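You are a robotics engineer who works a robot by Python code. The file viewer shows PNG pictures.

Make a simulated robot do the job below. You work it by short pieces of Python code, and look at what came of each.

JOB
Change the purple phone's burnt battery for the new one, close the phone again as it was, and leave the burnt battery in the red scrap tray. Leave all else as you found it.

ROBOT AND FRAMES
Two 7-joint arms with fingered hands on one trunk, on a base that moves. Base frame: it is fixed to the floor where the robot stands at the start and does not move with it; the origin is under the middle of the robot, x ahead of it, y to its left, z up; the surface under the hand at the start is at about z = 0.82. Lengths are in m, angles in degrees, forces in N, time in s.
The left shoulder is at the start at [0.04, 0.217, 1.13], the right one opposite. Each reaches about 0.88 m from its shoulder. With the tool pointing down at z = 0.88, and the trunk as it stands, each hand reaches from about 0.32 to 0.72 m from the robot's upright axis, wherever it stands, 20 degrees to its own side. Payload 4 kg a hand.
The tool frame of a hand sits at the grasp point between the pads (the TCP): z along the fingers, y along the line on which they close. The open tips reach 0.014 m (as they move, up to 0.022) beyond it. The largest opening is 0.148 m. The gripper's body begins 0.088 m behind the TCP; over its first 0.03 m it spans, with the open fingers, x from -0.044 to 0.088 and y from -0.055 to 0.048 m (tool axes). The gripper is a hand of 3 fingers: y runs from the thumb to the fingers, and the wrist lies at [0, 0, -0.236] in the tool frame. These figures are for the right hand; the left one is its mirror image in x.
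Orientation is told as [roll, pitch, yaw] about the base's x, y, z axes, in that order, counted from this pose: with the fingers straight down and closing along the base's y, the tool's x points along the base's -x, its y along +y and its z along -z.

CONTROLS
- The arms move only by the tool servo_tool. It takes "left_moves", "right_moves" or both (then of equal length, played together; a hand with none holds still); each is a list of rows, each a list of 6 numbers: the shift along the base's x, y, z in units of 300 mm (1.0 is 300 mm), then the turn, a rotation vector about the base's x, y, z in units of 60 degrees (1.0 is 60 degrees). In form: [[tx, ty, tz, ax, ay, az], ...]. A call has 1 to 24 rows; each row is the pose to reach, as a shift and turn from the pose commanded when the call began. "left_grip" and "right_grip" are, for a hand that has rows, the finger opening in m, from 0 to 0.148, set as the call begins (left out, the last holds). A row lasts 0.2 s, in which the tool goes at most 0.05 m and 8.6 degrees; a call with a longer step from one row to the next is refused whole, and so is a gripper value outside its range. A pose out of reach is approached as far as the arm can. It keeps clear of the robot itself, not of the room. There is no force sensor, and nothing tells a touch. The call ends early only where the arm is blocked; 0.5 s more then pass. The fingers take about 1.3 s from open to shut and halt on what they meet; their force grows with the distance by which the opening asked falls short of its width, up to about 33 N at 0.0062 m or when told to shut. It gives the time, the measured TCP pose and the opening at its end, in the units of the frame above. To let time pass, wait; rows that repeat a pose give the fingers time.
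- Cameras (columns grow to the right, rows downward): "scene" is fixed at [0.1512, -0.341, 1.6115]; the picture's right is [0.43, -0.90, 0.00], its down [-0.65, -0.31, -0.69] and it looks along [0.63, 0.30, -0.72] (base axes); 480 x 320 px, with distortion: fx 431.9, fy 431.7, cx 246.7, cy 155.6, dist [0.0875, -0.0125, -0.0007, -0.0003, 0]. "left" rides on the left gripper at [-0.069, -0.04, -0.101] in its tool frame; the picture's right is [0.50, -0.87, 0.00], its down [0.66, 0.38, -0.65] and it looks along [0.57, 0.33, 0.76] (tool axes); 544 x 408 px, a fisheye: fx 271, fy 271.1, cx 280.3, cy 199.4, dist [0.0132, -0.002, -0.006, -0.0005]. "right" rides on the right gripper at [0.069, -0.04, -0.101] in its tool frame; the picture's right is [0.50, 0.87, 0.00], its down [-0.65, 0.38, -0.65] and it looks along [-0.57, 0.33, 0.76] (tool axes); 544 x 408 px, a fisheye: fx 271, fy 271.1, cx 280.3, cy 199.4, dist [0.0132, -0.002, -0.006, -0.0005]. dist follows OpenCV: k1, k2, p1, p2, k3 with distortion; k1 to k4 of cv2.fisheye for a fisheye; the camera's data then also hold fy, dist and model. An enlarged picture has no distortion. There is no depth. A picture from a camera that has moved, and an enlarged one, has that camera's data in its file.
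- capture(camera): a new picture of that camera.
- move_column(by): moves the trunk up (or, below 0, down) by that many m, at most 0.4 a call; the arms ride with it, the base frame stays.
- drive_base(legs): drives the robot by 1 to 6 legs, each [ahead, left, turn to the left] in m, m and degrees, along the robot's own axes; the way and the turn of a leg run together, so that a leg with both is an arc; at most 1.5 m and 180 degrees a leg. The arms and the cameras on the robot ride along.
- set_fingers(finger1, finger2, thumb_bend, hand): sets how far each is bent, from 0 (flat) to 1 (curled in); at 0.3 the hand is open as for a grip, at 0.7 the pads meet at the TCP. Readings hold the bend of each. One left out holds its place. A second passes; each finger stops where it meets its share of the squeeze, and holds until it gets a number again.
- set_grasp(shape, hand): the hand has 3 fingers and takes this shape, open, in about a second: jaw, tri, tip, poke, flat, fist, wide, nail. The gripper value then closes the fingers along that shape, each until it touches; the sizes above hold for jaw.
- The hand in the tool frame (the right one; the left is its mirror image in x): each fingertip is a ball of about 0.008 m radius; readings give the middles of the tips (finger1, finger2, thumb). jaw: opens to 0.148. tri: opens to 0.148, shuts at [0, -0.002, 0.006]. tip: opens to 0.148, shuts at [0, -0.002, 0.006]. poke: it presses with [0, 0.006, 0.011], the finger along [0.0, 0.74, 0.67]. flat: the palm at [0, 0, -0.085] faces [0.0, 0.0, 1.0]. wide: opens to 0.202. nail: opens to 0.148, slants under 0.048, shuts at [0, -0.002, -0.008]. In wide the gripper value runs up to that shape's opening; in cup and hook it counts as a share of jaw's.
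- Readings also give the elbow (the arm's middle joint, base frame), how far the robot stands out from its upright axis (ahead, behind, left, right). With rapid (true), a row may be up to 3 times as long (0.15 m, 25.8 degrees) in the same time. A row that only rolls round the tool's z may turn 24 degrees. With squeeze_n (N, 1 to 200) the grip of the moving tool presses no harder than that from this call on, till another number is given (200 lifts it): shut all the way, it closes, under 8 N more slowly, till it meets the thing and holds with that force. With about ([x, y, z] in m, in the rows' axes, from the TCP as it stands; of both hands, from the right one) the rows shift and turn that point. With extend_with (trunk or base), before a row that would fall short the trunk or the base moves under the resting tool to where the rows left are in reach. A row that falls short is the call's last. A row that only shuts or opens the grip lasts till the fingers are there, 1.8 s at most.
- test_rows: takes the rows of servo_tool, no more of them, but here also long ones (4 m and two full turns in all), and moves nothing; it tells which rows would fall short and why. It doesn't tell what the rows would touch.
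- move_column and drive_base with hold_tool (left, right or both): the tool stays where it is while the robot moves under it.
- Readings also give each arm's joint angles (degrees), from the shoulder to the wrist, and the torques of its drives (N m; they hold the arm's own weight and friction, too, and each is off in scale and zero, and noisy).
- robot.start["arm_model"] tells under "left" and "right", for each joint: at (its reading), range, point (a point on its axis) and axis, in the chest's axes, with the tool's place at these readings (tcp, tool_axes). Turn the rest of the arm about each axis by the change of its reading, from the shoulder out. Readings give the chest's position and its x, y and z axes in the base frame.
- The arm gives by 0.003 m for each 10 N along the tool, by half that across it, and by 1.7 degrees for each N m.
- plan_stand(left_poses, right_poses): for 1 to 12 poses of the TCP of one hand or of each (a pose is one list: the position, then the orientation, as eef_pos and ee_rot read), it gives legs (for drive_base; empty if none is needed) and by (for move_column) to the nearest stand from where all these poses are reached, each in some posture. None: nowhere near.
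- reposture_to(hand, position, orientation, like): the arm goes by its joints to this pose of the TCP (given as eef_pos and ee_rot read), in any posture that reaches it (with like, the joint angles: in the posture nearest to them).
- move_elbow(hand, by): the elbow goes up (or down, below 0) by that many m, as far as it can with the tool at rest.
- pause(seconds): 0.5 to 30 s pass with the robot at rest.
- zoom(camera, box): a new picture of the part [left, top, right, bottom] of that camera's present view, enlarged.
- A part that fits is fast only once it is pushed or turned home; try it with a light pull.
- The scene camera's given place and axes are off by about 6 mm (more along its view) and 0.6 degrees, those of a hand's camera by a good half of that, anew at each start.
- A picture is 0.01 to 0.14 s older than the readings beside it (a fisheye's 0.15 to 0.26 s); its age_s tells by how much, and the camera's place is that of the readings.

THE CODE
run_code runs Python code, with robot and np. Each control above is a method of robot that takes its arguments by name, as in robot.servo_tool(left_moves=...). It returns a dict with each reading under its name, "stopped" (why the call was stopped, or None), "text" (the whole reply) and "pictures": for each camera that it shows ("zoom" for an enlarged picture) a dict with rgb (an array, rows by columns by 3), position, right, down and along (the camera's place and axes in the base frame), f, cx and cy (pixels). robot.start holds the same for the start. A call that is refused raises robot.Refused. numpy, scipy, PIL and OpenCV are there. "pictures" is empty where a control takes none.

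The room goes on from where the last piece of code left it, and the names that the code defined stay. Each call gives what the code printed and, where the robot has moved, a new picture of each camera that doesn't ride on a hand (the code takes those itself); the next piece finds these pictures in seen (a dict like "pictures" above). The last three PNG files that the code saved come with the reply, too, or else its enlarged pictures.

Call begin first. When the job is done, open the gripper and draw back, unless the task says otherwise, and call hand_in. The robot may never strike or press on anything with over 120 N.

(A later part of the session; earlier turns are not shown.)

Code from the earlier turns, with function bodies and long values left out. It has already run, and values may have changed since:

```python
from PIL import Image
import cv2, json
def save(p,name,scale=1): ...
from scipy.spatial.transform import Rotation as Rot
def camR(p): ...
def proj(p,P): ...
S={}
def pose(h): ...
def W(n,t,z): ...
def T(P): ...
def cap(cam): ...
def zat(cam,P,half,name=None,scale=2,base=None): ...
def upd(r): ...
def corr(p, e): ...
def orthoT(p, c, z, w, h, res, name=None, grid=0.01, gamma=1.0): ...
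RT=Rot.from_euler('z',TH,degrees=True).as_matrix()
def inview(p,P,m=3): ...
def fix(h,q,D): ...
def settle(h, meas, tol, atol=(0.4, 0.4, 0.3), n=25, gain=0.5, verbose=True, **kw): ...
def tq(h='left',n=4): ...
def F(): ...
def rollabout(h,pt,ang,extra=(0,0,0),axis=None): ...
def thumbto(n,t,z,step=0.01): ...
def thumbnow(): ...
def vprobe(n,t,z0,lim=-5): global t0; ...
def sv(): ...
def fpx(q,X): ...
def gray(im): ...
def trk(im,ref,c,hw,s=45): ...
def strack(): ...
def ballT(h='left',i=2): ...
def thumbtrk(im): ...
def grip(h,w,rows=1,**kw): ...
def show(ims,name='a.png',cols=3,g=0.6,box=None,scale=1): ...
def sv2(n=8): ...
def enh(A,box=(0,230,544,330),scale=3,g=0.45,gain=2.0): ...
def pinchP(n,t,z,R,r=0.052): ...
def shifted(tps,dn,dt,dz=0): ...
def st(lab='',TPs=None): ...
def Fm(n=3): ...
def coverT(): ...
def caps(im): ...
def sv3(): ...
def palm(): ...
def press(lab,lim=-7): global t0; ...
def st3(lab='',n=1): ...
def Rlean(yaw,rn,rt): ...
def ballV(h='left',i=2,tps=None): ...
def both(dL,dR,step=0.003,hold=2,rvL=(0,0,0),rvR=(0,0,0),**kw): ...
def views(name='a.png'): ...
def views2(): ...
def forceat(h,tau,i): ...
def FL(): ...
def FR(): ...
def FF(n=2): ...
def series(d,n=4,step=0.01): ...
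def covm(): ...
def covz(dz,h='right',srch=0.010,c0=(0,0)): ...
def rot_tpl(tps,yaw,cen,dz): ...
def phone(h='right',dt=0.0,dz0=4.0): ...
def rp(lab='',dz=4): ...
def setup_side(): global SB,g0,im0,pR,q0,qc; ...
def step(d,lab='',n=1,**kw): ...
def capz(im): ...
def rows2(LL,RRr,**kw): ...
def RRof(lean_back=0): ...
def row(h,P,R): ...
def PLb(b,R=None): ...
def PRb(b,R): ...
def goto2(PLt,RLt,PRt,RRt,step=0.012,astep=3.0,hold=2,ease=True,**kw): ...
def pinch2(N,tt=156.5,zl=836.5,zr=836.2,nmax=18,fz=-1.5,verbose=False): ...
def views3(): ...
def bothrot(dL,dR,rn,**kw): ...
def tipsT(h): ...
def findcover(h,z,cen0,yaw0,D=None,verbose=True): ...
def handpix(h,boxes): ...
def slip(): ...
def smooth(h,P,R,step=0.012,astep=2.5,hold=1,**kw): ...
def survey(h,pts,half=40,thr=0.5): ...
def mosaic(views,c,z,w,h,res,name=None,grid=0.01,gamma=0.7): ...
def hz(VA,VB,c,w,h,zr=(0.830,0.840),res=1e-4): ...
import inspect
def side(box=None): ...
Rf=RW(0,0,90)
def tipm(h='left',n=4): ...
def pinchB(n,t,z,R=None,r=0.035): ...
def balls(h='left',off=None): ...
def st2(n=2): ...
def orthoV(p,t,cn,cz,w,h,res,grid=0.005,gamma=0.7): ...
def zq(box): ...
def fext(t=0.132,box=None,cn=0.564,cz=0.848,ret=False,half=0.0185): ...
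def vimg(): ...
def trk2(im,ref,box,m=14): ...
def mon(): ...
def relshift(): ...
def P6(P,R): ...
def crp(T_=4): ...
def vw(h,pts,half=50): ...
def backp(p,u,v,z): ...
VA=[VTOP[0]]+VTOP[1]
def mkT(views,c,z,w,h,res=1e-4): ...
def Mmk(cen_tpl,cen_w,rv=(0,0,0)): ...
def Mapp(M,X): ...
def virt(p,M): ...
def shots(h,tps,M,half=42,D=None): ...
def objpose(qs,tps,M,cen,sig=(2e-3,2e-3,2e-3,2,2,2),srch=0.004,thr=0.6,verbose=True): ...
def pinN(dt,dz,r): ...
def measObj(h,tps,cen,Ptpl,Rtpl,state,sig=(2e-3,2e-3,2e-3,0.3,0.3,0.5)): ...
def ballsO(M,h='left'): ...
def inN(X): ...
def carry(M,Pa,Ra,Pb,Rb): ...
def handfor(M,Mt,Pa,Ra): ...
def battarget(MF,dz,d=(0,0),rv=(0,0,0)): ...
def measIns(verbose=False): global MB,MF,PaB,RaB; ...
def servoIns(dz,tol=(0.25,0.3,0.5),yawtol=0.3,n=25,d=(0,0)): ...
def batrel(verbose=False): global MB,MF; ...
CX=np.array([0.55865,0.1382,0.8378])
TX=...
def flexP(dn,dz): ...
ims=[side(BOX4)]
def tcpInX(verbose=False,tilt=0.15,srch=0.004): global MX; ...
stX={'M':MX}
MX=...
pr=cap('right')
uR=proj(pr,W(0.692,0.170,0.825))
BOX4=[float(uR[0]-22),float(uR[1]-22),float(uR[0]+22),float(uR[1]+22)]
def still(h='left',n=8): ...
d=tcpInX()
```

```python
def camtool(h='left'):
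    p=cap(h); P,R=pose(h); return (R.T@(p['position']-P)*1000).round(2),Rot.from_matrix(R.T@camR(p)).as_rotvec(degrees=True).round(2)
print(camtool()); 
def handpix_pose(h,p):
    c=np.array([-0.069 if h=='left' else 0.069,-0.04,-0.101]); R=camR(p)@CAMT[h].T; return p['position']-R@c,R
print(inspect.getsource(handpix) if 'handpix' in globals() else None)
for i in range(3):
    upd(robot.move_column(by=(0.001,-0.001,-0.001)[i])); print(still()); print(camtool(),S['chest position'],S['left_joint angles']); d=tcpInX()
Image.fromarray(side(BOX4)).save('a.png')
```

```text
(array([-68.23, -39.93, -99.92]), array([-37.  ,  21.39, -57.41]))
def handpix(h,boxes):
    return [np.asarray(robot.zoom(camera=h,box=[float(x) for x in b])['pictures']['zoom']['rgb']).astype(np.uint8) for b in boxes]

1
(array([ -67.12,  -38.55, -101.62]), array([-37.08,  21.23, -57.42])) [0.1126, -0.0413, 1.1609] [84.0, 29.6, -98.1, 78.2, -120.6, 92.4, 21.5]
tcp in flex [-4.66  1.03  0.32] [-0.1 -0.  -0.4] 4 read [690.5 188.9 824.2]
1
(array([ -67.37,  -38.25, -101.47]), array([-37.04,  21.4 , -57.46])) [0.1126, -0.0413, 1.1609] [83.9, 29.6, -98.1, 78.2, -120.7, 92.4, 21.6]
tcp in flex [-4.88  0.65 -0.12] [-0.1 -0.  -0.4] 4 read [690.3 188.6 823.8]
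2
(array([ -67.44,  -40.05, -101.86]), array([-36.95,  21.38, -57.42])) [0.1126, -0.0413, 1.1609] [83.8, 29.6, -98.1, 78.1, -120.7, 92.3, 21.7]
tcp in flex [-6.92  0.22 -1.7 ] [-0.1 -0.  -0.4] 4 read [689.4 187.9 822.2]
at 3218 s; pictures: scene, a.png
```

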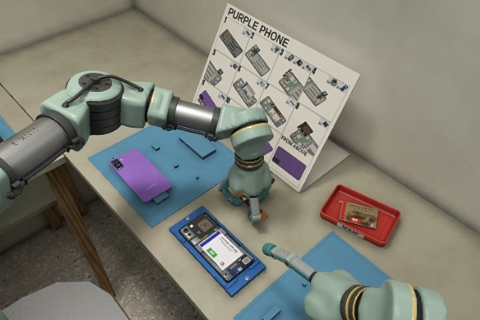

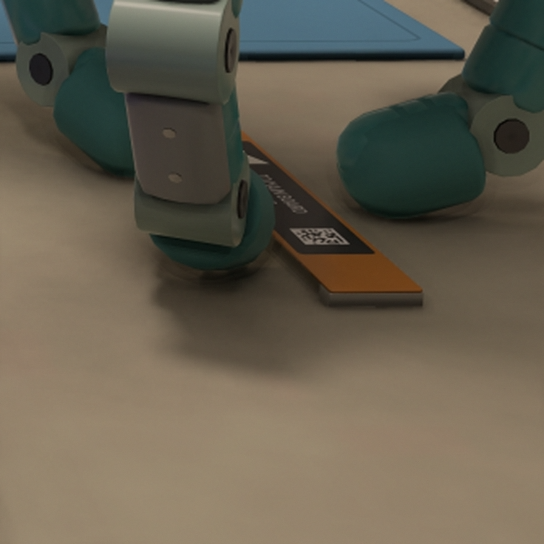

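```python
CAMT={'left':Rot.from_rotvec([-37.02,21.35,-57.43],degrees=True).as_matrix()}
CAMC={'left':np.array([-0.0684,-0.0396,-0.1011])}
def handfrom(h,p):
    R=camR(corr(p,np.zeros(6)))@CAMT[h].T; return p['position']-R@CAMC[h],R
def shots2(h,tps,M,half=42):
    p=cap(h); qs=[]; P,R=handfrom(h,p)
    for k,v in tps.items():
        X=W(*Mapp(M,v['c']))
        if not inview(p,X,8): continue
        if any(inview(q,X,110) for q in qs): continue
        q=zat(h,X,half,base=p); q=dict(q); q['position']=p['position']; qs.append(fix(h,q,np.zeros(6)))
    return qs,P,R
def tcpInX(verbose=False,tilt=0.15,srch=0.004,held=False):
    global MX
    if held: Mg=MX
    else:
        yaw=Rot.from_matrix(MX[0]).as_rotvec(degrees=True)[2]; Mg=Mmk(CX,Mapp(MX,CX),(0,0,yaw))
    qs,P,R=shots2('left',TX,Mg); MX,k=objpose(qs,TX,Mg,CX,sig=(2e-3,2e-3,2e-3,tilt,tilt,2),verbose=verbose,thr=0.5,srch=srch)
    d=(MX[0].T@(T(P)-MX[1])-CX)*1000; print('tcp in flex',d.round(2),Rot.from_matrix(MX[0]).as_rotvec(degrees=True).round(1),k,'read',(T(pose('left')[0])*1000).round(1)); return d
t0=tq('left',4).mean(0); d=tcpInX()
for i in range(7):
    upd(robot.move_column(by=-0.0006)); still(); f=Fm(3); print(f.round(1)); d=tcpInX()
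    if f[2]<-1.8: break
Image.fromarray(side(BOX4)).save('a.png')
```

```text
tcp in flex [-6.28 -0.65 -0.87] [-0.1 -0.  -0.4] 4 read [689.4 188.  822.2]
[-0.  -0.1  0.2]
tcp in flex [-5.86 -0.31 -1.39] [-0.  -0.  -0.3] 4 read [690.7 188.5 822.3]
[0.1 0.  0.5]
tcp in flex [-6.05 -0.63 -1.81] [-0.  -0.  -0.3] 4 read [690.5 188.3 821.9]
[ 0.  -0.2  0.3]
tcp in flex [-6.26 -0.95 -3.13] [-0.  -0.  -0.4] 4 read [689.7 187.4 819.8]
[ 0.2 -0.  -0.7]
tcp in flex [-5.91 -0.49 -3.2 ] [-0.1 -0.  -0.4] 4 read [690.  188.  819.7]
[ 0.1  0.1 -0.3]
tcp in flex [-5.92 -0.59 -3.39] [-0.  -0.  -0.4] 4 read [690.1 187.9 819.6]
[-0.1  0.1 -3.3]
tcp in flex [-6.1  -1.15 -3.43] [-0.   0.  -0.5] 4 read [690.4 187.7 820.9]
at 3244 s; pictures: scene, a.png
```

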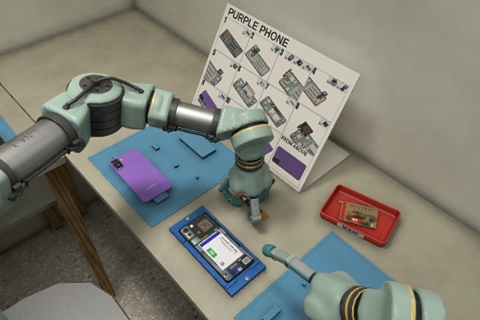

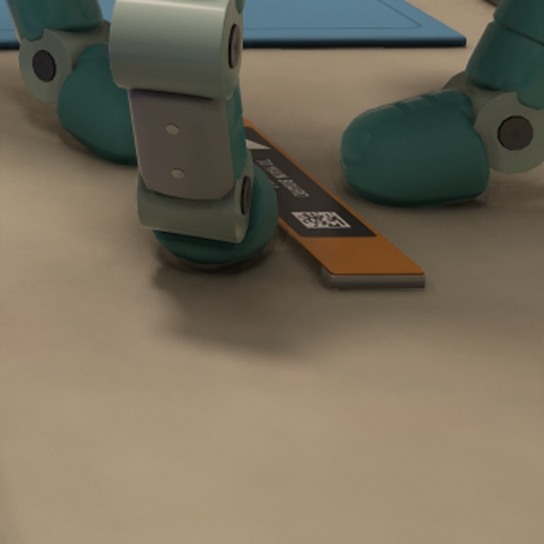

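```python
upd(robot.move_column(by=0.003)); still(); d=tcpInX()
for i in range(10):
    if -1.0<=d[2]<=-0.6: break
    upd(robot.move_column(by=float(np.clip(-(d[2]+0.8),-1.5,1.5))/1000)); still(); d=tcpInX()
ims=[side(BOX4)]
if -1.05<=d[2]<=-0.55:
    for w in (0.028,0.023,0.018,0.014):
        grip('left',w,rows=3,squeeze_n=5); tipm(n=2); d=tcpInX(held=True,tilt=2); ims.append(side(BOX4))
show(ims,'a.png',3,0.7)
```

```text
tcp in flex [-6.17 -0.11 -1.64] [-0.1 -0.  -0.4] 4 read [690.3 187.8 821.4]
tcp in flex [-6.39 -0.52 -1.18] [-0.1 -0.  -0.3] 4 read [690.  187.8 822.3]
tcp in flex [-6.3  -0.53 -0.28] [-0.  -0.  -0.4] 4 read [689.5 187.7 823.5]
tcp in flex [-6.32 -0.56 -0.33] [-0.1 -0.  -0.4] 4 read [689.5 187.7 823.5]
tcp in flex [-5.96 -0.18 -1.38] [-0.1 -0.  -0.3] 4 read [692.  187.4 822.3]
tcp in flex [-6.19 -0.54 -0.85] [-0.1 -0.  -0.4] 4 read [690.4 188.6 823.5]
r [21.9 22.3 22.6] zt [-8.1 -8.5 -7.4] w 28.0 P [690.4 188.6 823.5] F [-0.1 -0.1  0.3]
tcp in flex [-5.93 -0.05 -0.07] [-0.7  0.  -0.2] 4 read [690.4 188.6 823.5]
r [19.2 19.2 18.8] zt [-7.9 -7.6 -7.8] w 22.4 P [690.4 188.6 823.5] F [ 0.2 -0.2 -0.2]
tcp in flex [-5.91  0.02  0.02] [-0.7  0.  -0.2] 4 read [690.4 188.6 823.5]
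r [17.4 17.  16.8] zt [-7.6 -8.5 -7.5] w 17.6 P [690.4 188.6 823.5] F [-0.  -0.4  0.6]
tcp in flex [-5.87  0.08  0.14] [-0.8  0.  -0.2] 4 read [690.4 188.6 823.5]
r [14.  13.6 15.6] zt [-7.8 -8.6 -8.3] w 12.8 P [690.4 188.6 823.5] F [ 0.1 -0.1  0.6]
tcp in flex [-5.86  0.09  0.16] [-0.9  0.  -0.2] 4 read [690.4 188.6 823.5]
at 3264 s; pictures: scene, a.png
```

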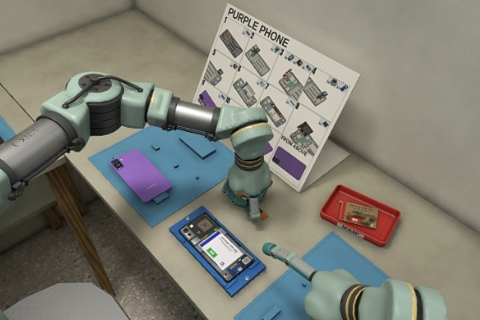

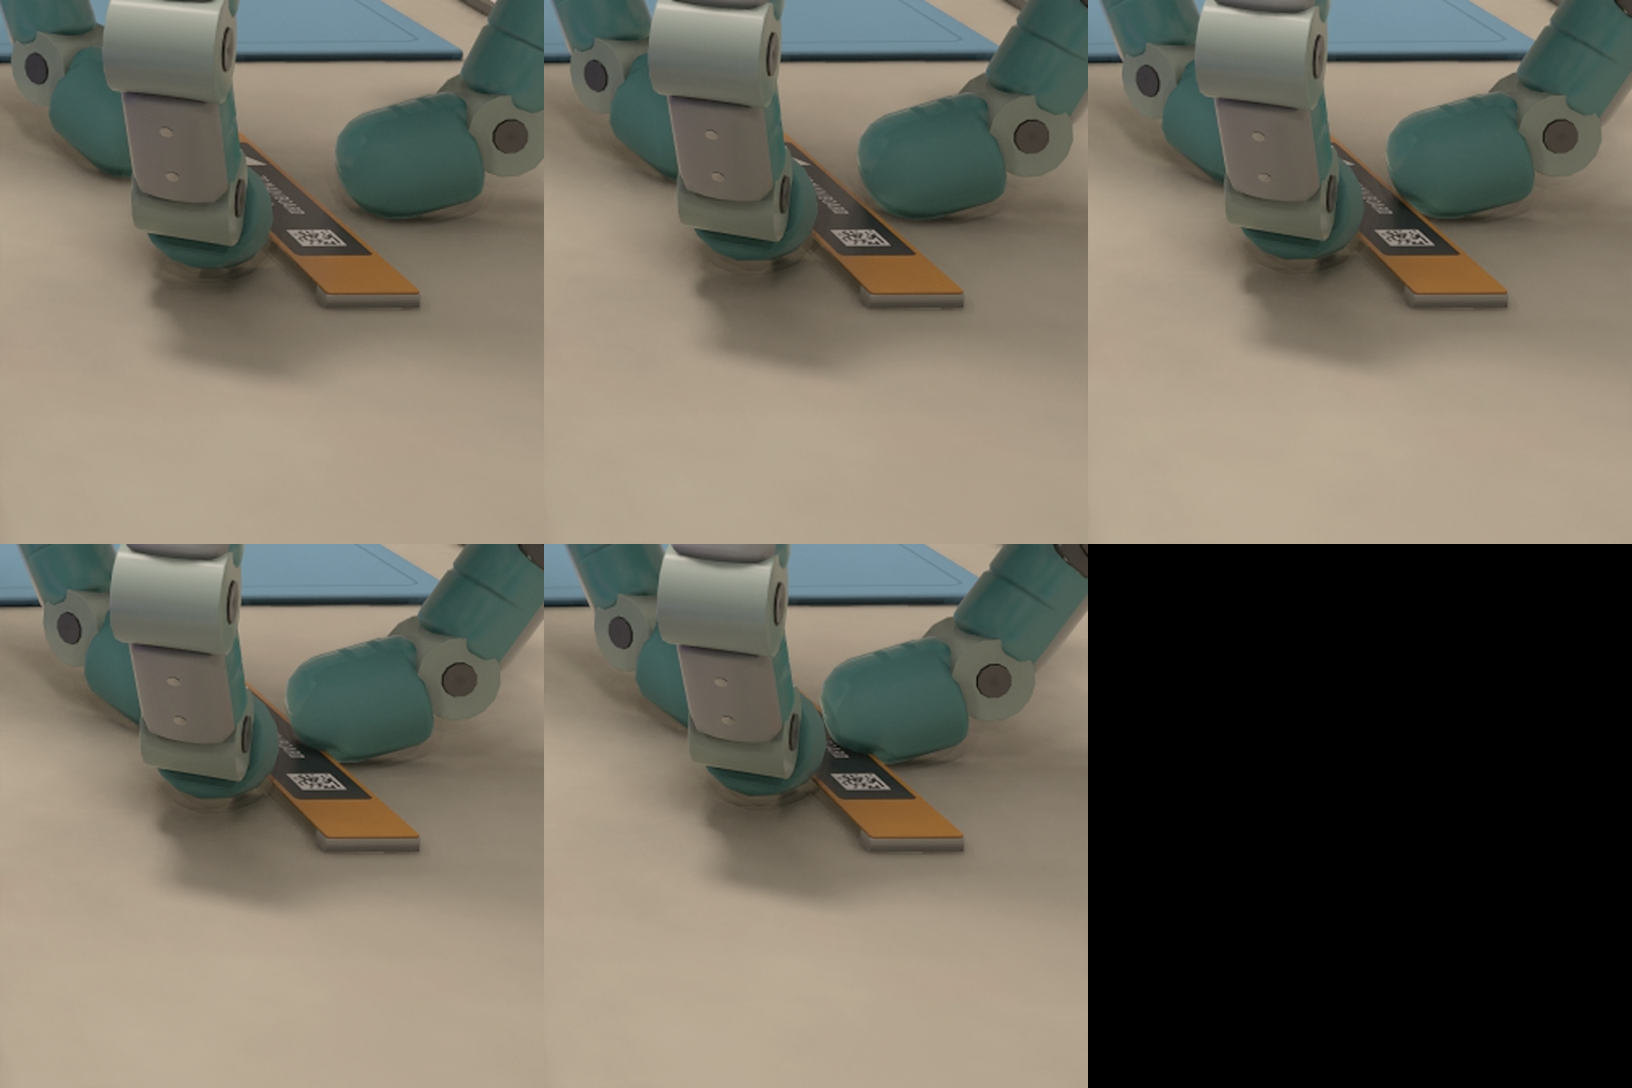

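```python
def tryflex(zt,ws=(0.028,0.023,0.018,0.014),tolz=0.2):
    grip('left',0.036,rows=3,squeeze_n=10); still(); d=tcpInX()
    for i in range(12):
        if abs(d[2]-zt)<=tolz: break
        upd(robot.move_column(by=float(np.clip(-(d[2]-zt),-1.5,1.5))/1000)); still(); d=tcpInX()
    ims=[side(BOX4)]
    if abs(d[2]-zt)<=tolz+0.1:
        for w in ws:
            grip('left',w,rows=3,squeeze_n=5); tipm(n=2); d=tcpInX(); ims.append(side(BOX4))
            if S['left_grip_width']>w+0.003: break
    show(ims,'a.png',3,0.7)
tryflex(-1.75)
```

```text
tcp in flex [-6.2  -0.57 -0.91] [-0.1 -0.  -0.4] 4 read [690.4 188.6 823.5]
tcp in flex [-5.82 -0.24 -1.44] [-0.   0.  -0.4] 4 read [690.1 188.2 822.3]
tcp in flex [-6.05 -0.64 -1.97] [-0.  -0.  -0.4] 4 read [689.9 187.9 821.9]
tcp in flex [-6.02 -0.6  -1.91] [-0.   0.  -0.4] 4 read [689.9 187.9 821.9]
r [21.8 22.2 22.6] zt [-7.3 -7.1 -8.6] w 27.5 P [689.9 187.9 821.9] F [ 0.  -0.1  0.2]
tcp in flex [-6.   -0.54 -1.85] [-0.   0.  -0.4] 4 read [689.9 187.9 821.9]
r [19.8 19.1 18.6] zt [-8.3 -7.6 -8.4] w 22.8 P [689.9 187.9 822.3] F [ 0.2 -0.1 -0.6]
tcp in flex [-6.31 -0.61 -2.01] [-0.   0.  -0.3] 4 read [689.8 187.9 822.3]
r [16.3 16.8 17.5] zt [-7.7 -8.2 -7.5] w 18.5 P [689.8 187.9 822.4] F [ 0.3 -0.2 -0.5]
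tcp in flex [-5.96 -0.64 -1.41] [-0.  -0.  -0.3] 4 read [689.7 187.8 822.5]
r [14.3 14.8 15.1] zt [-7.6 -7.6 -8.6] w 14.0 P [690.  187.8 822.4] F [-0.1  0.1 -0.7]
tcp in flex [-5.25 -0.78 -1.61] [-0.   0.  -0.2] 4 read [690.  187.8 822.3]
at 3282 s; pictures: scene, a.png
```

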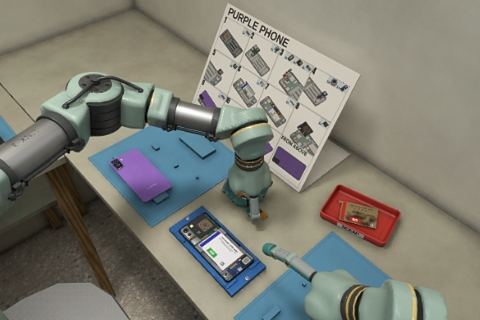

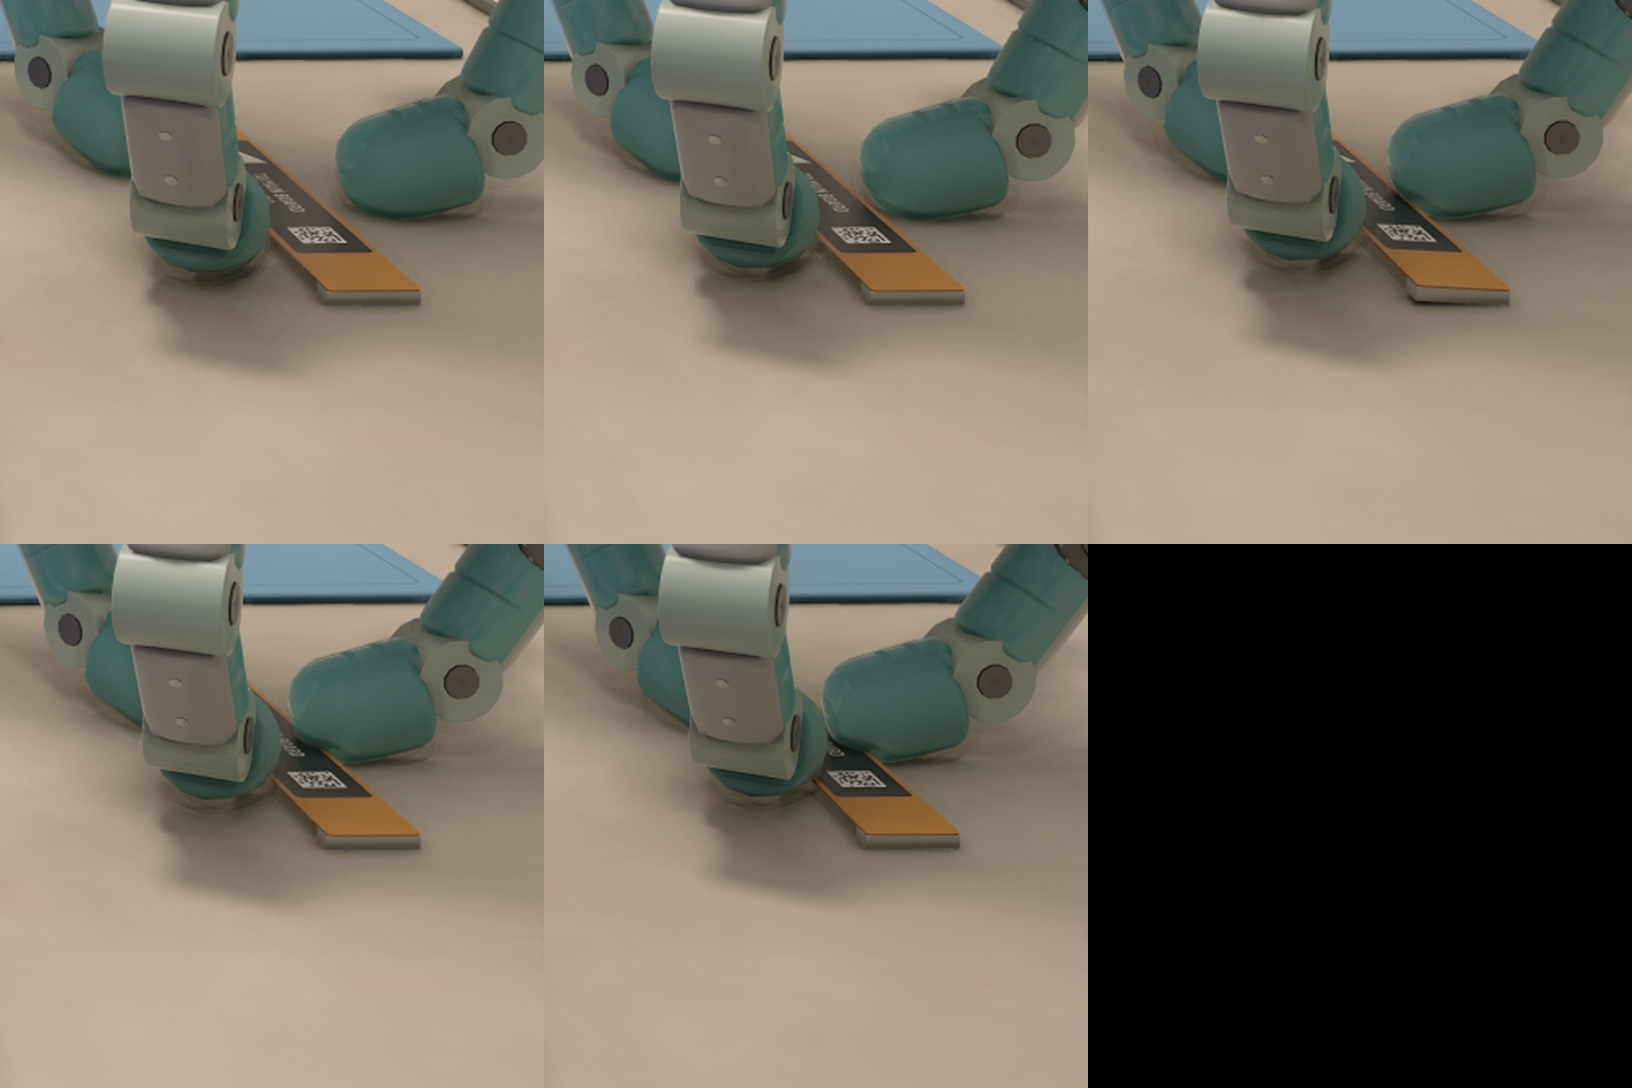

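```python
upd(robot.move_column(by=0.002)); still()
tryflex(-2.45,ws=(0.028,0.0225))
ims=[side(BOX4)]
for i in range(2):
    upd(robot.move_column(by=0.001)); still(); tipm(n=1); ims.append(side(BOX4))
show(ims,'b.png',3,0.7)
```

```text
tcp in flex [-5.33 -0.28  0.35] [-0.  -0.  -0.3] 4 read [690.7 188.3 823.4]
tcp in flex [-5.62 -0.75 -1.34] [-0.  -0.  -0.3] 4 read [691.1 186.3 822.8]
tcp in flex [-5.12 -0.31 -2.6 ] [-0.  -0.  -0.2] 4 read [692.  187.1 821.7]
r [21.9 22.3 22.3] zt [-9.  -8.  -8.8] w 27.6 P [692.  187.1 821.7] F [ 0.  -0.1  0.5]
tcp in flex [-5.11 -0.3  -2.63] [-0.  -0.  -0.3] 4 read [692.  187.1 821.7]
r [18.5 19.8 18.7] zt [-8.6 -8.6 -7.8] w 21.3 P [692.  187.1 821.7] F [-0.1 -0.3  0.1]
tcp in flex [-5.38 -0.29 -2.53] [-0.1  0.  -0.5] 4 read [692.  187.1 821.7]
r [18.5 19.8 18.7] zt [-8.6 -8.6 -7.8] w 21.3 P [689.6 187.9 821.6] F [ 0.1 -0.1  0.7]
r [18.5 19.8 18.7] zt [-8.6 -8.6 -7.8] w 21.3 P [689.2 188.3 822.6] F [ 0.1 -0.   0.5]
at 3302 s; pictures: scene, a.png, b.png
```

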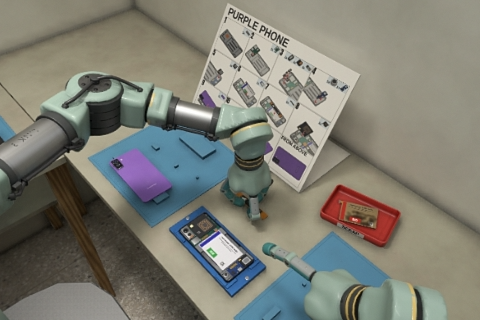

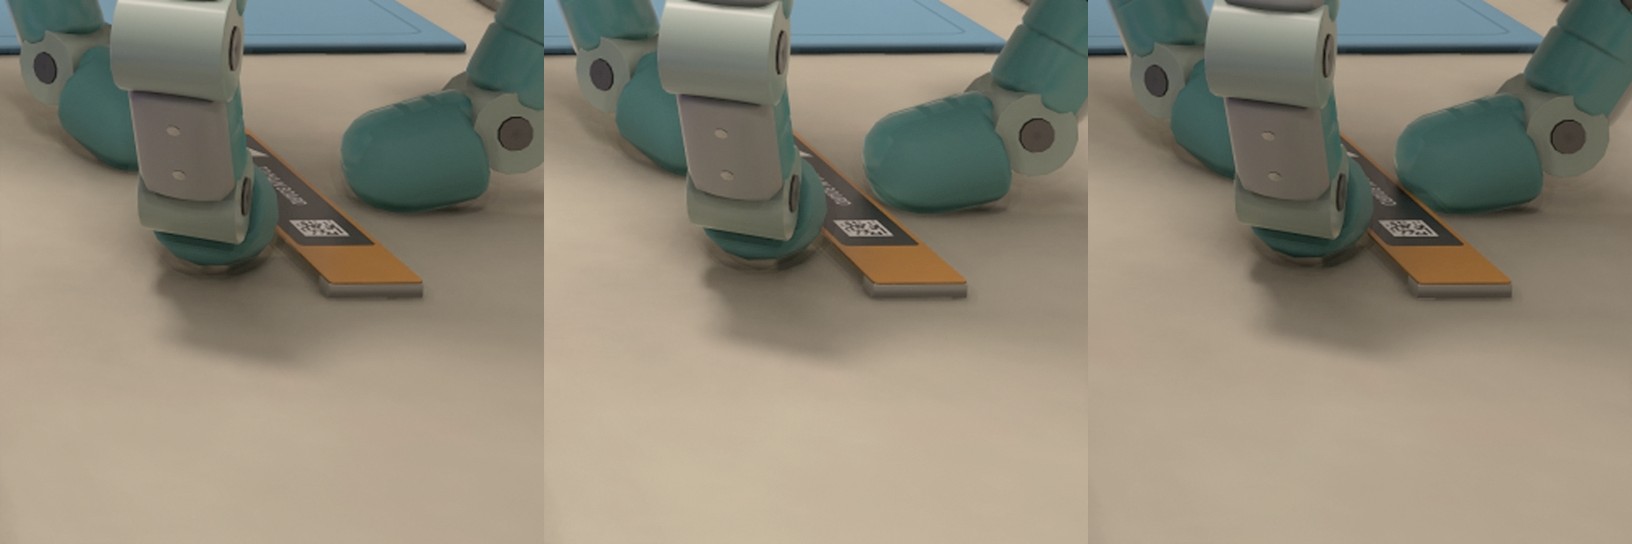

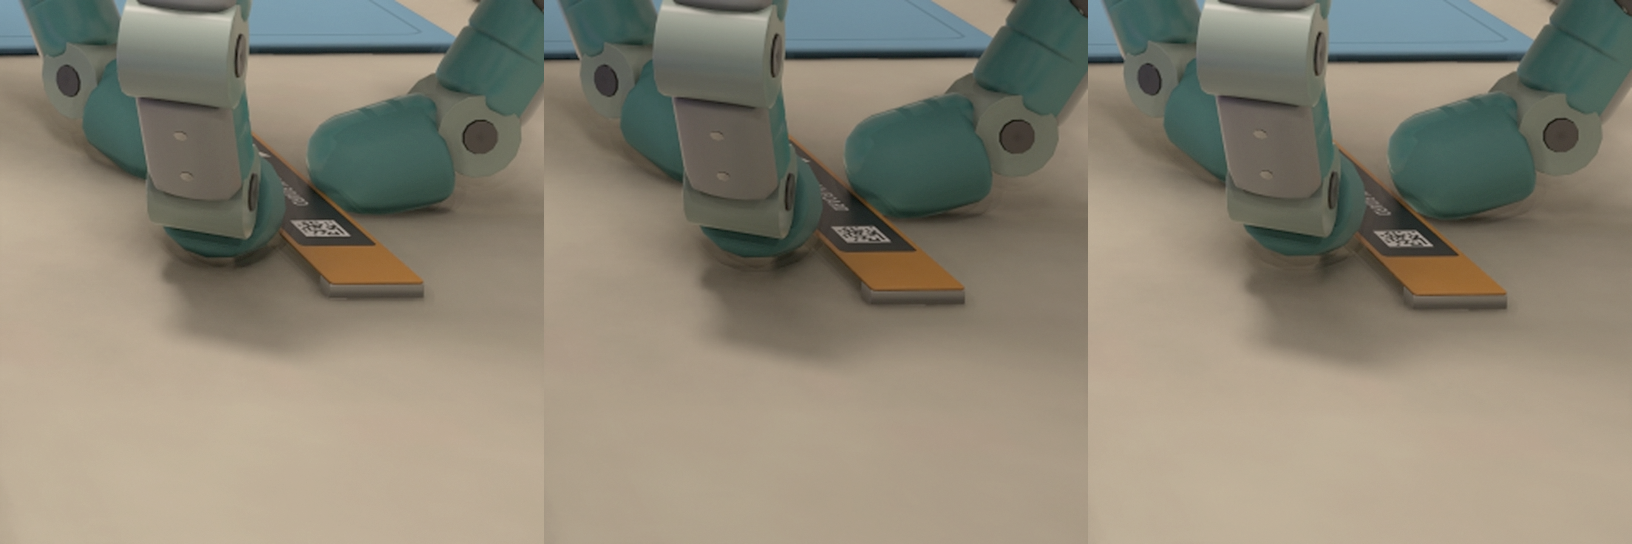

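```python
tryflex(-2.5,ws=(0.028,0.0225,0.018))
ims=[side(BOX4)]
for i in range(2):
    upd(robot.move_column(by=0.0012)); still(); tipm(n=1); ims.append(side(BOX4))
show(ims,'b.png',3,0.7)
```

```text
tcp in flex [-5.78 -0.24 -0.34] [-0.1 -0.  -0.1] 4 read [689.2 188.3 822.6]
tcp in flex [-5.48 -0.04 -1.89] [-0.1 -0.  -0.2] 4 read [690.6 188.9 821.9]
tcp in flex [-5.71 -0.41 -2.39] [-0.  -0.  -0.2] 4 read [691.7 187.5 821.1]
r [21.9 22.1 22. ] zt [-8.1 -8.  -7.9] w 26.8 P [691.7 187.5 821.1] F [ 0.1 -0.3  0.3]
tcp in flex [-5.68 -0.34 -2.31] [-0.  -0.  -0.2] 4 read [691.7 187.5 821.1]
r [19.2 20.  18.3] zt [-7.9 -7.5 -8.4] w 22.0 P [691.7 187.5 821.1] F [-0.  -0.2  0.4]
tcp in flex [-5.5  -0.38 -2.36] [-0.  -0.  -0.3] 4 read [691.7 187.5 821.1]
r [16.1 16.4 16.8] zt [-8.8 -8.5 -8.3] w 18.3 P [690.9 188.9 822.4] F [-0.  -0.1 -1.2]
objpose: nothing matched
tcp in flex [-5.47 -0.45 -1.78] [ 0.   0.  -0.3] 0 read [690.9 189.  822.5]
r [17.5 17.9 16.8] zt [-8.7 -7.6 -8.3] w 18.6 P [690.2 188.1 822.1] F [-0.1 -0.1 -0.3]
r [17.5 16.3 16.8] zt [-8.7 -7.4 -8.3] w 18.8 P [691.3 187.6 823.4] F [0.3 0.  0.5]
at 3323 s; pictures: scene, a.png, b.png
```

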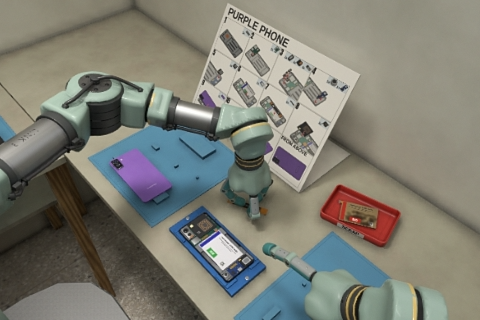

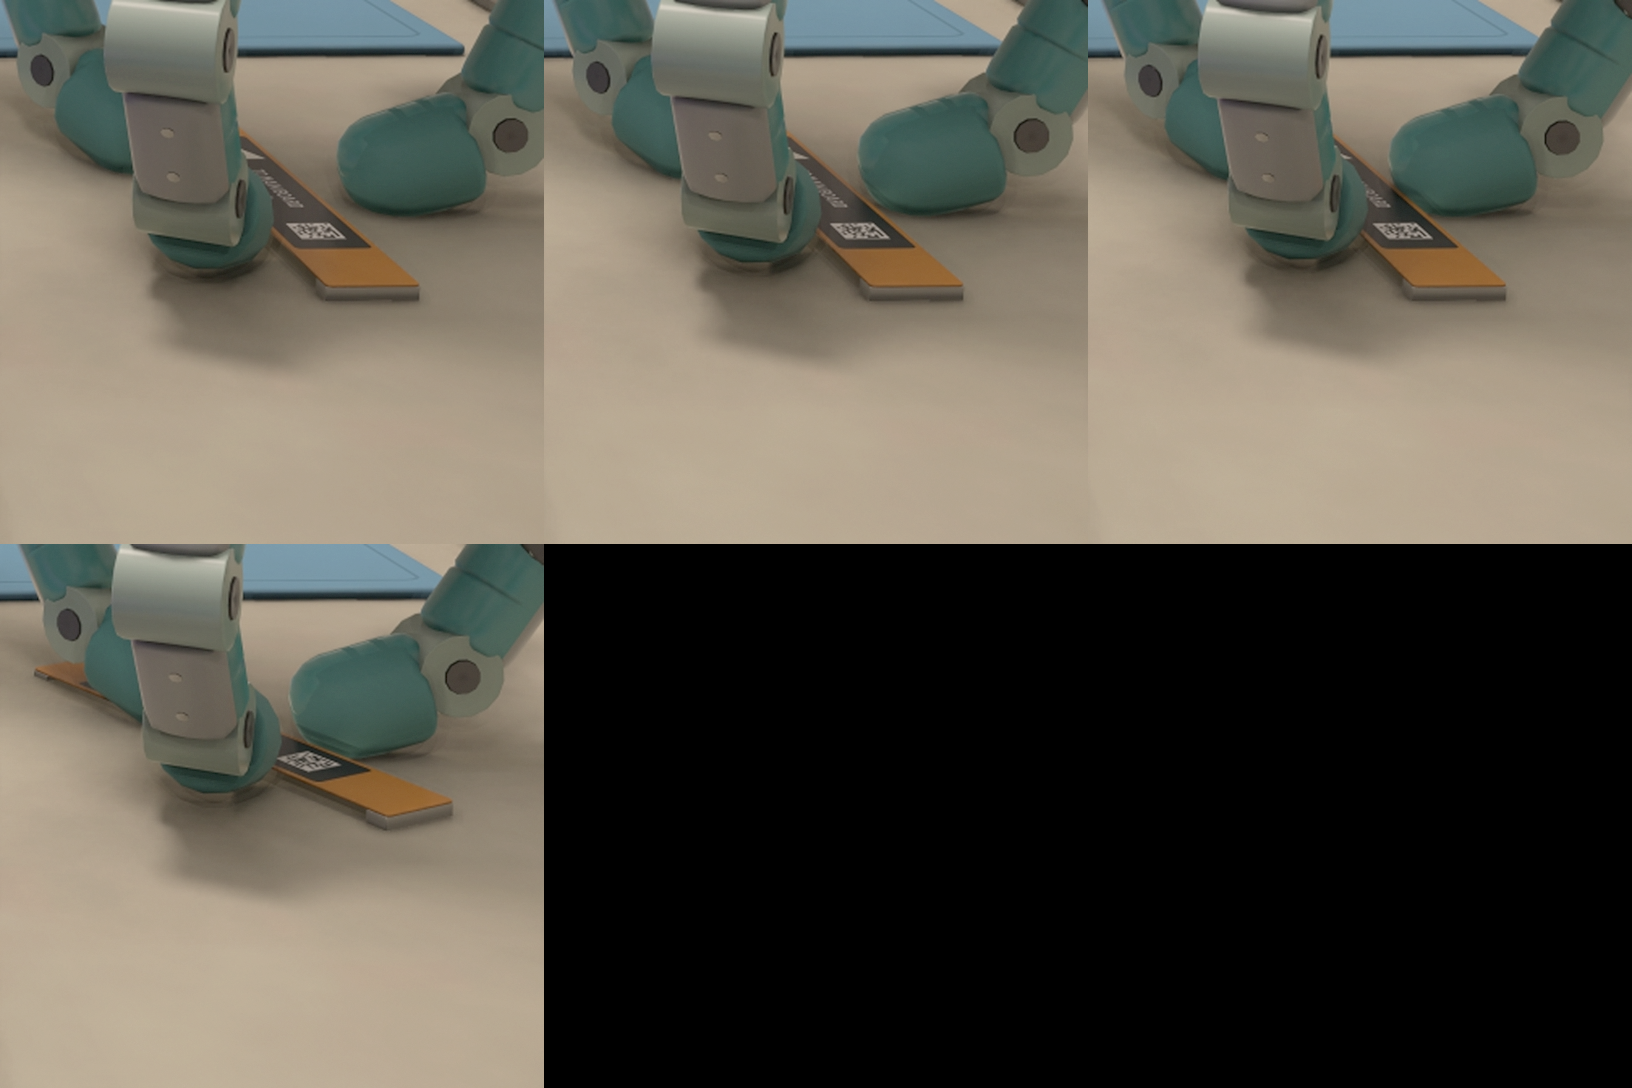

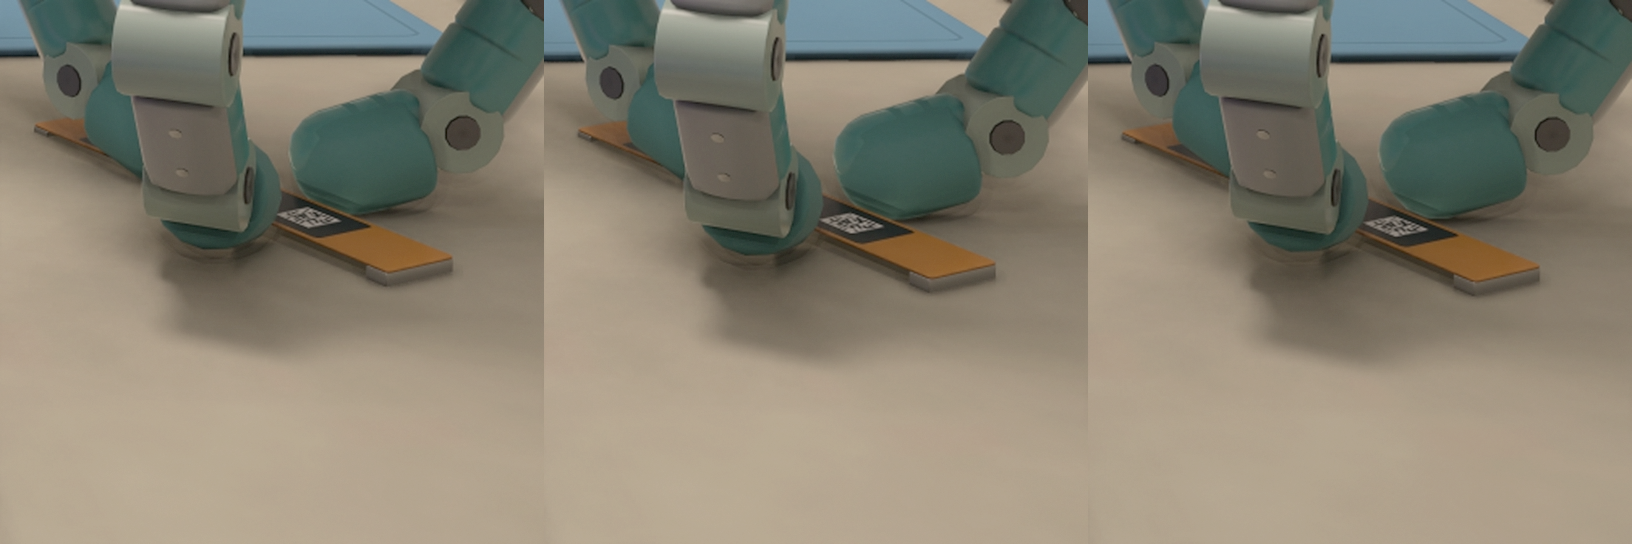

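```python
upd(robot.move_column(by=0.008)); grip('left',0.036,rows=3,squeeze_n=10); still()
def findflex(c0=(0.695,0.188),z=0.8232):
    p=fix('left',zat('left',W(c0[0],c0[1],z),130),np.zeros(6)); res=3e-4
    im=orthoT(p,c0,z,0.14,0.14,res,grid=0); g=cv2.cvtColor(im,cv2.COLOR_RGB2GRAY).astype(np.float32)
    tp=cv2.cvtColor(mosaic(VA,CX[:2],CX[2],0.068,0.0145,res,grid=0,gamma=1),cv2.COLOR_RGB2GRAY).astype(np.float32); best=(-1,)
    H,Wd=g.shape
    for a in np.arange(-60,60,1.5):
        r=cv2.warpAffine(g,cv2.getRotationMatrix2D((Wd/2,H/2),-a,1),(Wd,H)); m=cv2.matchTemplate(r,tp,cv2.TM_CCOEFF_NORMED); v,u=np.unravel_index(m.argmax(),m.shape)
        if m.max()>best[0]: best=(m.max(),a,u+tp.shape[1]/2-Wd/2,v+tp.shape[0]/2-H/2)
    s,a,du,dv=best; d=np.array([-dv,-du])*res; ar=np.radians(a); d=np.array([d[0]*np.cos(ar)-d[1]*np.sin(ar),d[0]*np.sin(ar)+d[1]*np.cos(ar)])
    print('findflex',round(float(s),2),a,(np.array(c0)+d)*1000); Image.fromarray(im).save('b.png')
    return Mmk(CX,(c0[0]+d[0],c0[1]+d[1],z),(0,0,a))
MX=findflex(); d=tcpInX(True)
```

```text
findflex 0.69 24.0 [687.5814 190.2797]
  obj [('txt', 0.95), ('qr', 0.98), ('lab', 0.79)] rms 0.010 cen [687.75 190.68 824.05] rv [-0.01 -0.   24.27]
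tcp in flex [ 0.22 -5.31  7.89] [-0.  -0.  24.3] 3 read [690.9 188.2 831.4]
at 3327 s; pictures: scene, b.png
```

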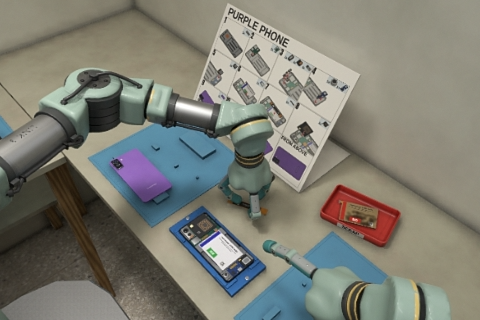

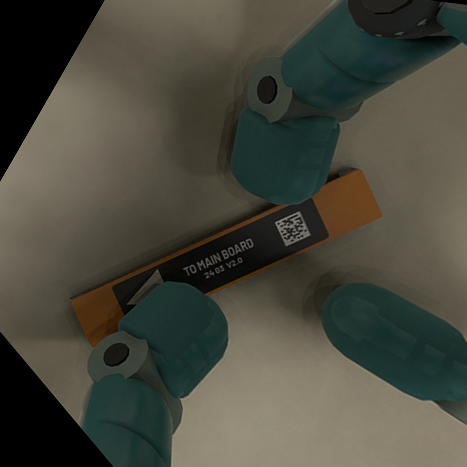

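```python
def measObj(h,tps,cen,Ptpl,Rtpl,state,sig=(2e-3,2e-3,2e-3,0.15,0.15,1)):
    def m():
        still(h,4); yaw=Rot.from_matrix(state['M'][0]).as_rotvec(degrees=True)[2]; Mg=Mmk(cen,Mapp(state['M'],cen),(0,0,yaw))
        qs,P,R=shots2(h,tps,Mg); M,k=objpose(qs,tps,Mg,cen,sig=sig,verbose=False); state['M']=M; state['k']=k
        Pt=W(*Mapp(M,T(Ptpl))); Rt=RT@M[0]@RT.T@Rtpl
        return Pt-P,Rot.from_matrix(Rt@R.T).as_rotvec(degrees=True),M
    return m
def overflex(dn=-0.0050,dz=0.004,Rrel=None):
    global MX
    Rrel=Rf if Rrel is None else Rrel
    smooth('left',W(*Mapp(MX,T(flexP(dn,0.008)))),RT@MX[0]@RT.T@Rrel,step=0.004,astep=4)
    st={'M':MX}; ok,MX=settle('left',measObj('left',TX,CX,flexP(dn,dz),Rrel,st),np.array([0.0005,0.0006,0.0015]),atol=(0.3,0.3,0.5),n=14); print(st['k'])
overflex()
pr=cap('right'); uR=proj(pr,W(0.695,0.175,0.825)); BOX4=[float(uR[0]-27),float(uR[1]-27),float(uR[0]+27),float(uR[1]+27)]
t0=tq('left',4).mean(0); d=tcpInX()
upd(robot.move_column(by=-(d[2]+2.5)/1000)); still(); d=tcpInX()
for i in range(8):
    upd(robot.move_column(by=-0.0007)); still(); f=Fm(2); print(f.round(1))
    if f[2]<-3.5: break
d=tcpInX(); ims=[side(BOX4)]; tipm(n=1)
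for w in (0.028,0.0225,0.018):
    grip('left',w,rows=3,squeeze_n=2); tipm(n=2); d=tcpInX(); ims.append(side(BOX4))
show(ims,'a.png',2,0.7); save(zat('left',W(0.688,0.19,0.823),120),'b.png',2)
```

```text
0 err [ 0.85  2.12 -4.81] [0.14 0.02 0.27] 
3 err [-0.38  0.28 -0.16] [ 0.09  0.07 -0.25] OK
4
tcp in flex [-4.77 -0.41  4.14] [-0.1 -0.  24.5] 4 read [682.9 190.1 827.2]
tcp in flex [-5.12 -0.61 -2.51] [-0.1 -0.  24.5] 4 read [682.8 189.1 820.8]
[-0.1  0.2  0.1]
[-0.  -0.1  0.4]
[ 0.2 -1.  -3.3]
[-0.8 -0.8 -2.7]
[ 1.4 -0.7 -5. ]
tcp in flex [-4.82 -0.97 -3.72] [-0.  -0.  24.3] 4 read [683.5 189.4 819.9]
r [25.1 25.7 26.2] zt [-8.5 -8.3 -8.1] w 36.2 P [683.5 189.4 819.9] F [ 1.8 -0.8 -5. ]
r [21.8 21.6 22. ] zt [-9.5 -8.8 -8.8] w 30.7 P [684.5 189.3 818.6] F [-0.7 -0.5 -2.5]
tcp in flex [-4.21 -0.78 -4.78] [-0.1 -0.  24.5] 4 read [684.4 189.3 818.5]
r [21.4 21.4 21.6] zt [-10.1  -8.6  -9.7] w 30.4 P [684.4 189.3 818.5] F [-0.5 -0.1 -2.6]
tcp in flex [-4.3  -0.85 -4.97] [-0.  -0.  24.5] 4 read [684.4 189.3 818.5]
r [21.4 21.4 21.6] zt [-10.1  -8.6  -9.7] w 30.4 P [684.4 189.3 818.5] F [-0.5 -0.3 -2.8]
tcp in flex [-4.29 -0.78 -4.92] [-0.1 -0.  24.5] 4 read [684.4 189.3 818.5]
at 3374 s; pictures: scene, a.png, b.png
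```

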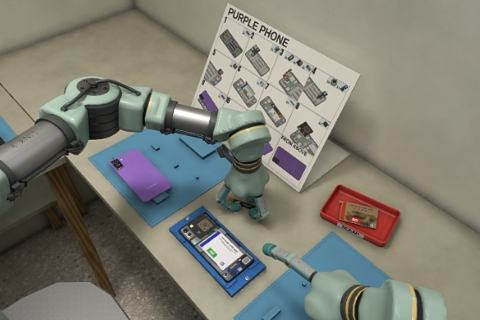

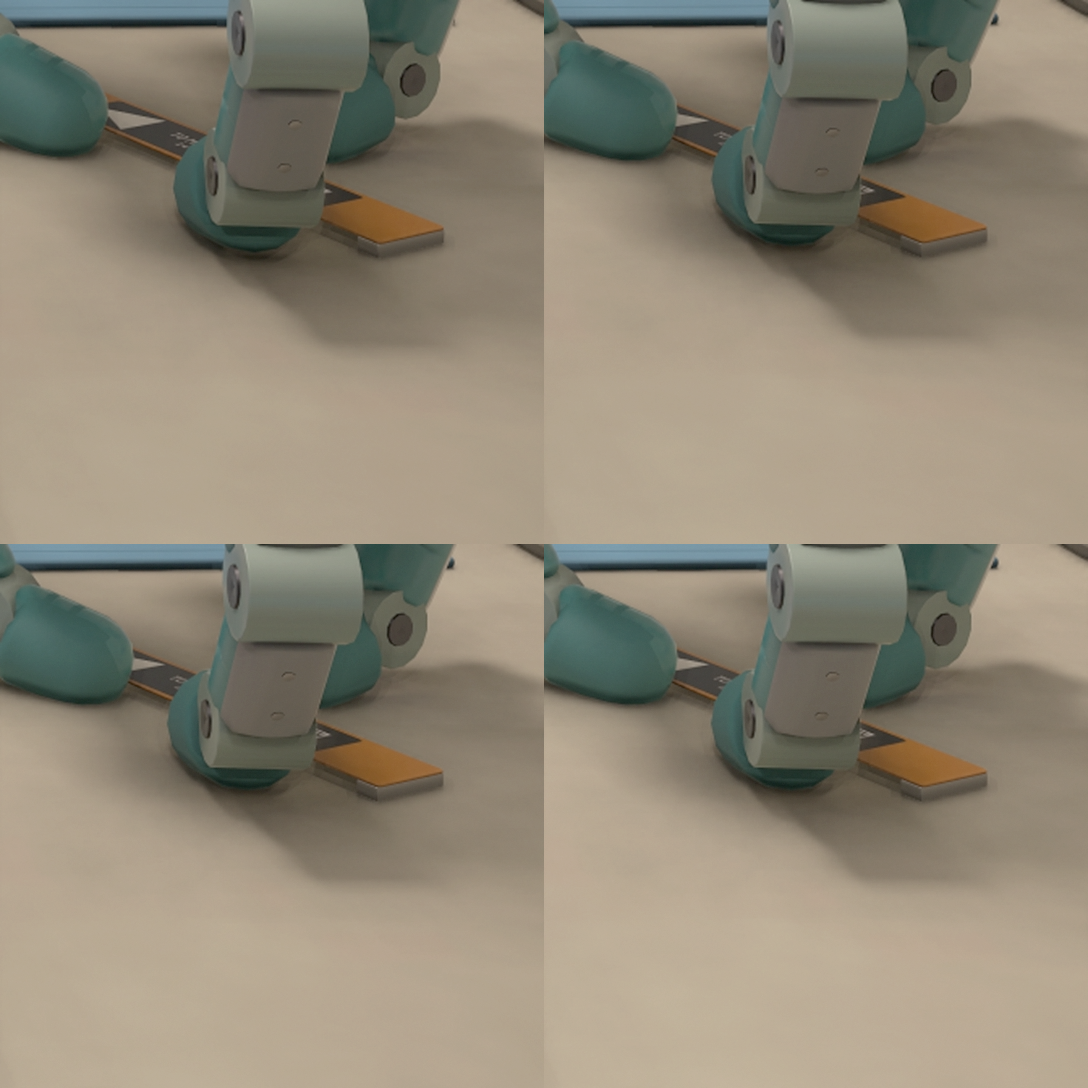

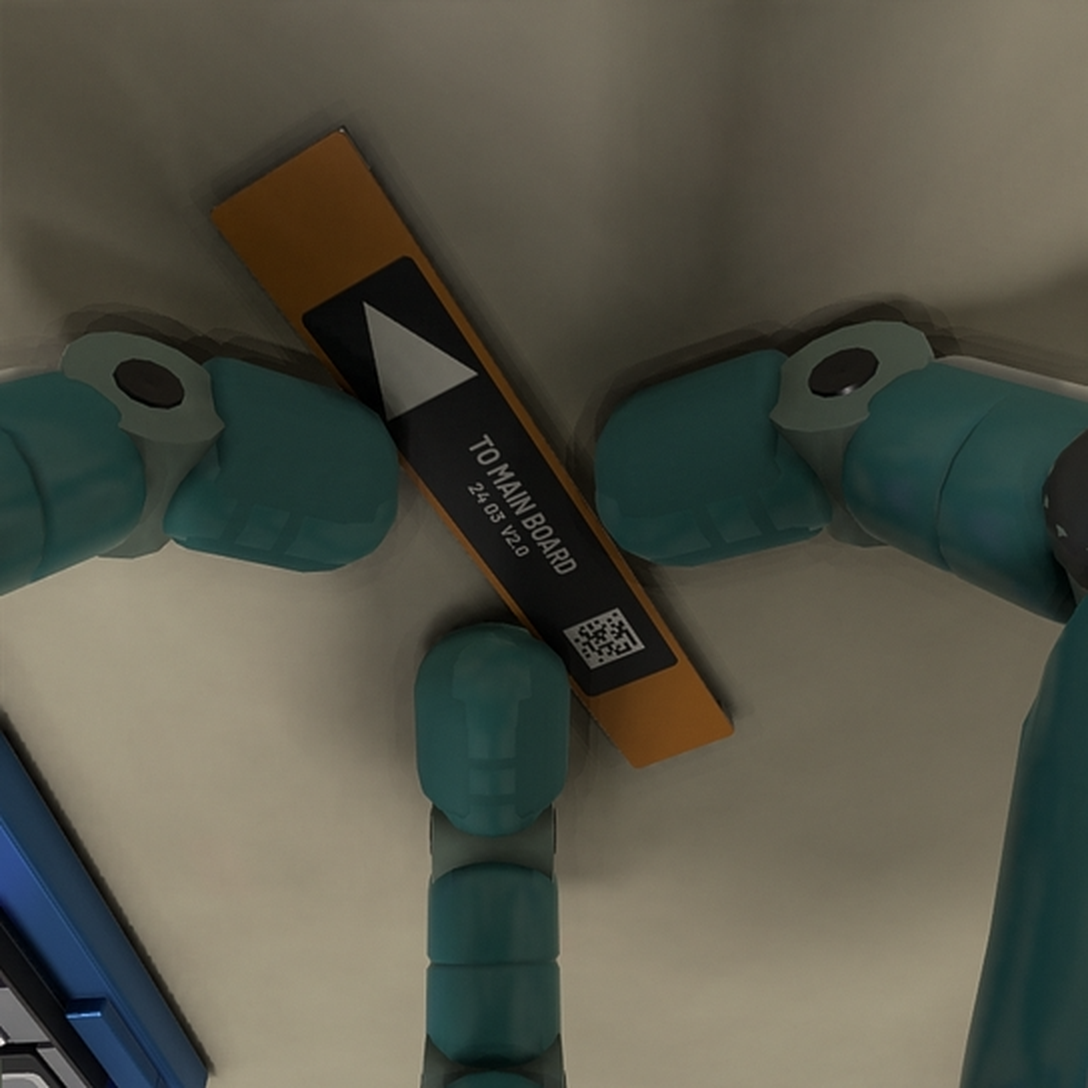

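```python
ims=[]
for sq in (3,4,5):
    grip('left',0.018,rows=4,squeeze_n=sq); tipm(n=2); d=tcpInX(); ims.append(np.asarray(zat('left',W(0.688,0.19,0.823),100)['rgb']))
    t=np.array(S['left_fingertips'])*1000
    if np.hypot(t[:,0],t[:,1]).mean()<18.6: break
ims.append(side(BOX4)); show(ims,'a.png',2,0.7)
```

```text
r [17.5 18.  19.1] zt [ -9.5 -10.6  -9. ] w 24.8 P [683.8 191.4 817.9] F [-0.8 -0.1 -1.2]
tcp in flex [-5.15 -0.89 -5.42] [-0.  -0.  24.9] 4 read [683.9 191.4 818.1]
at 3376 s; pictures: scene, a.png
```

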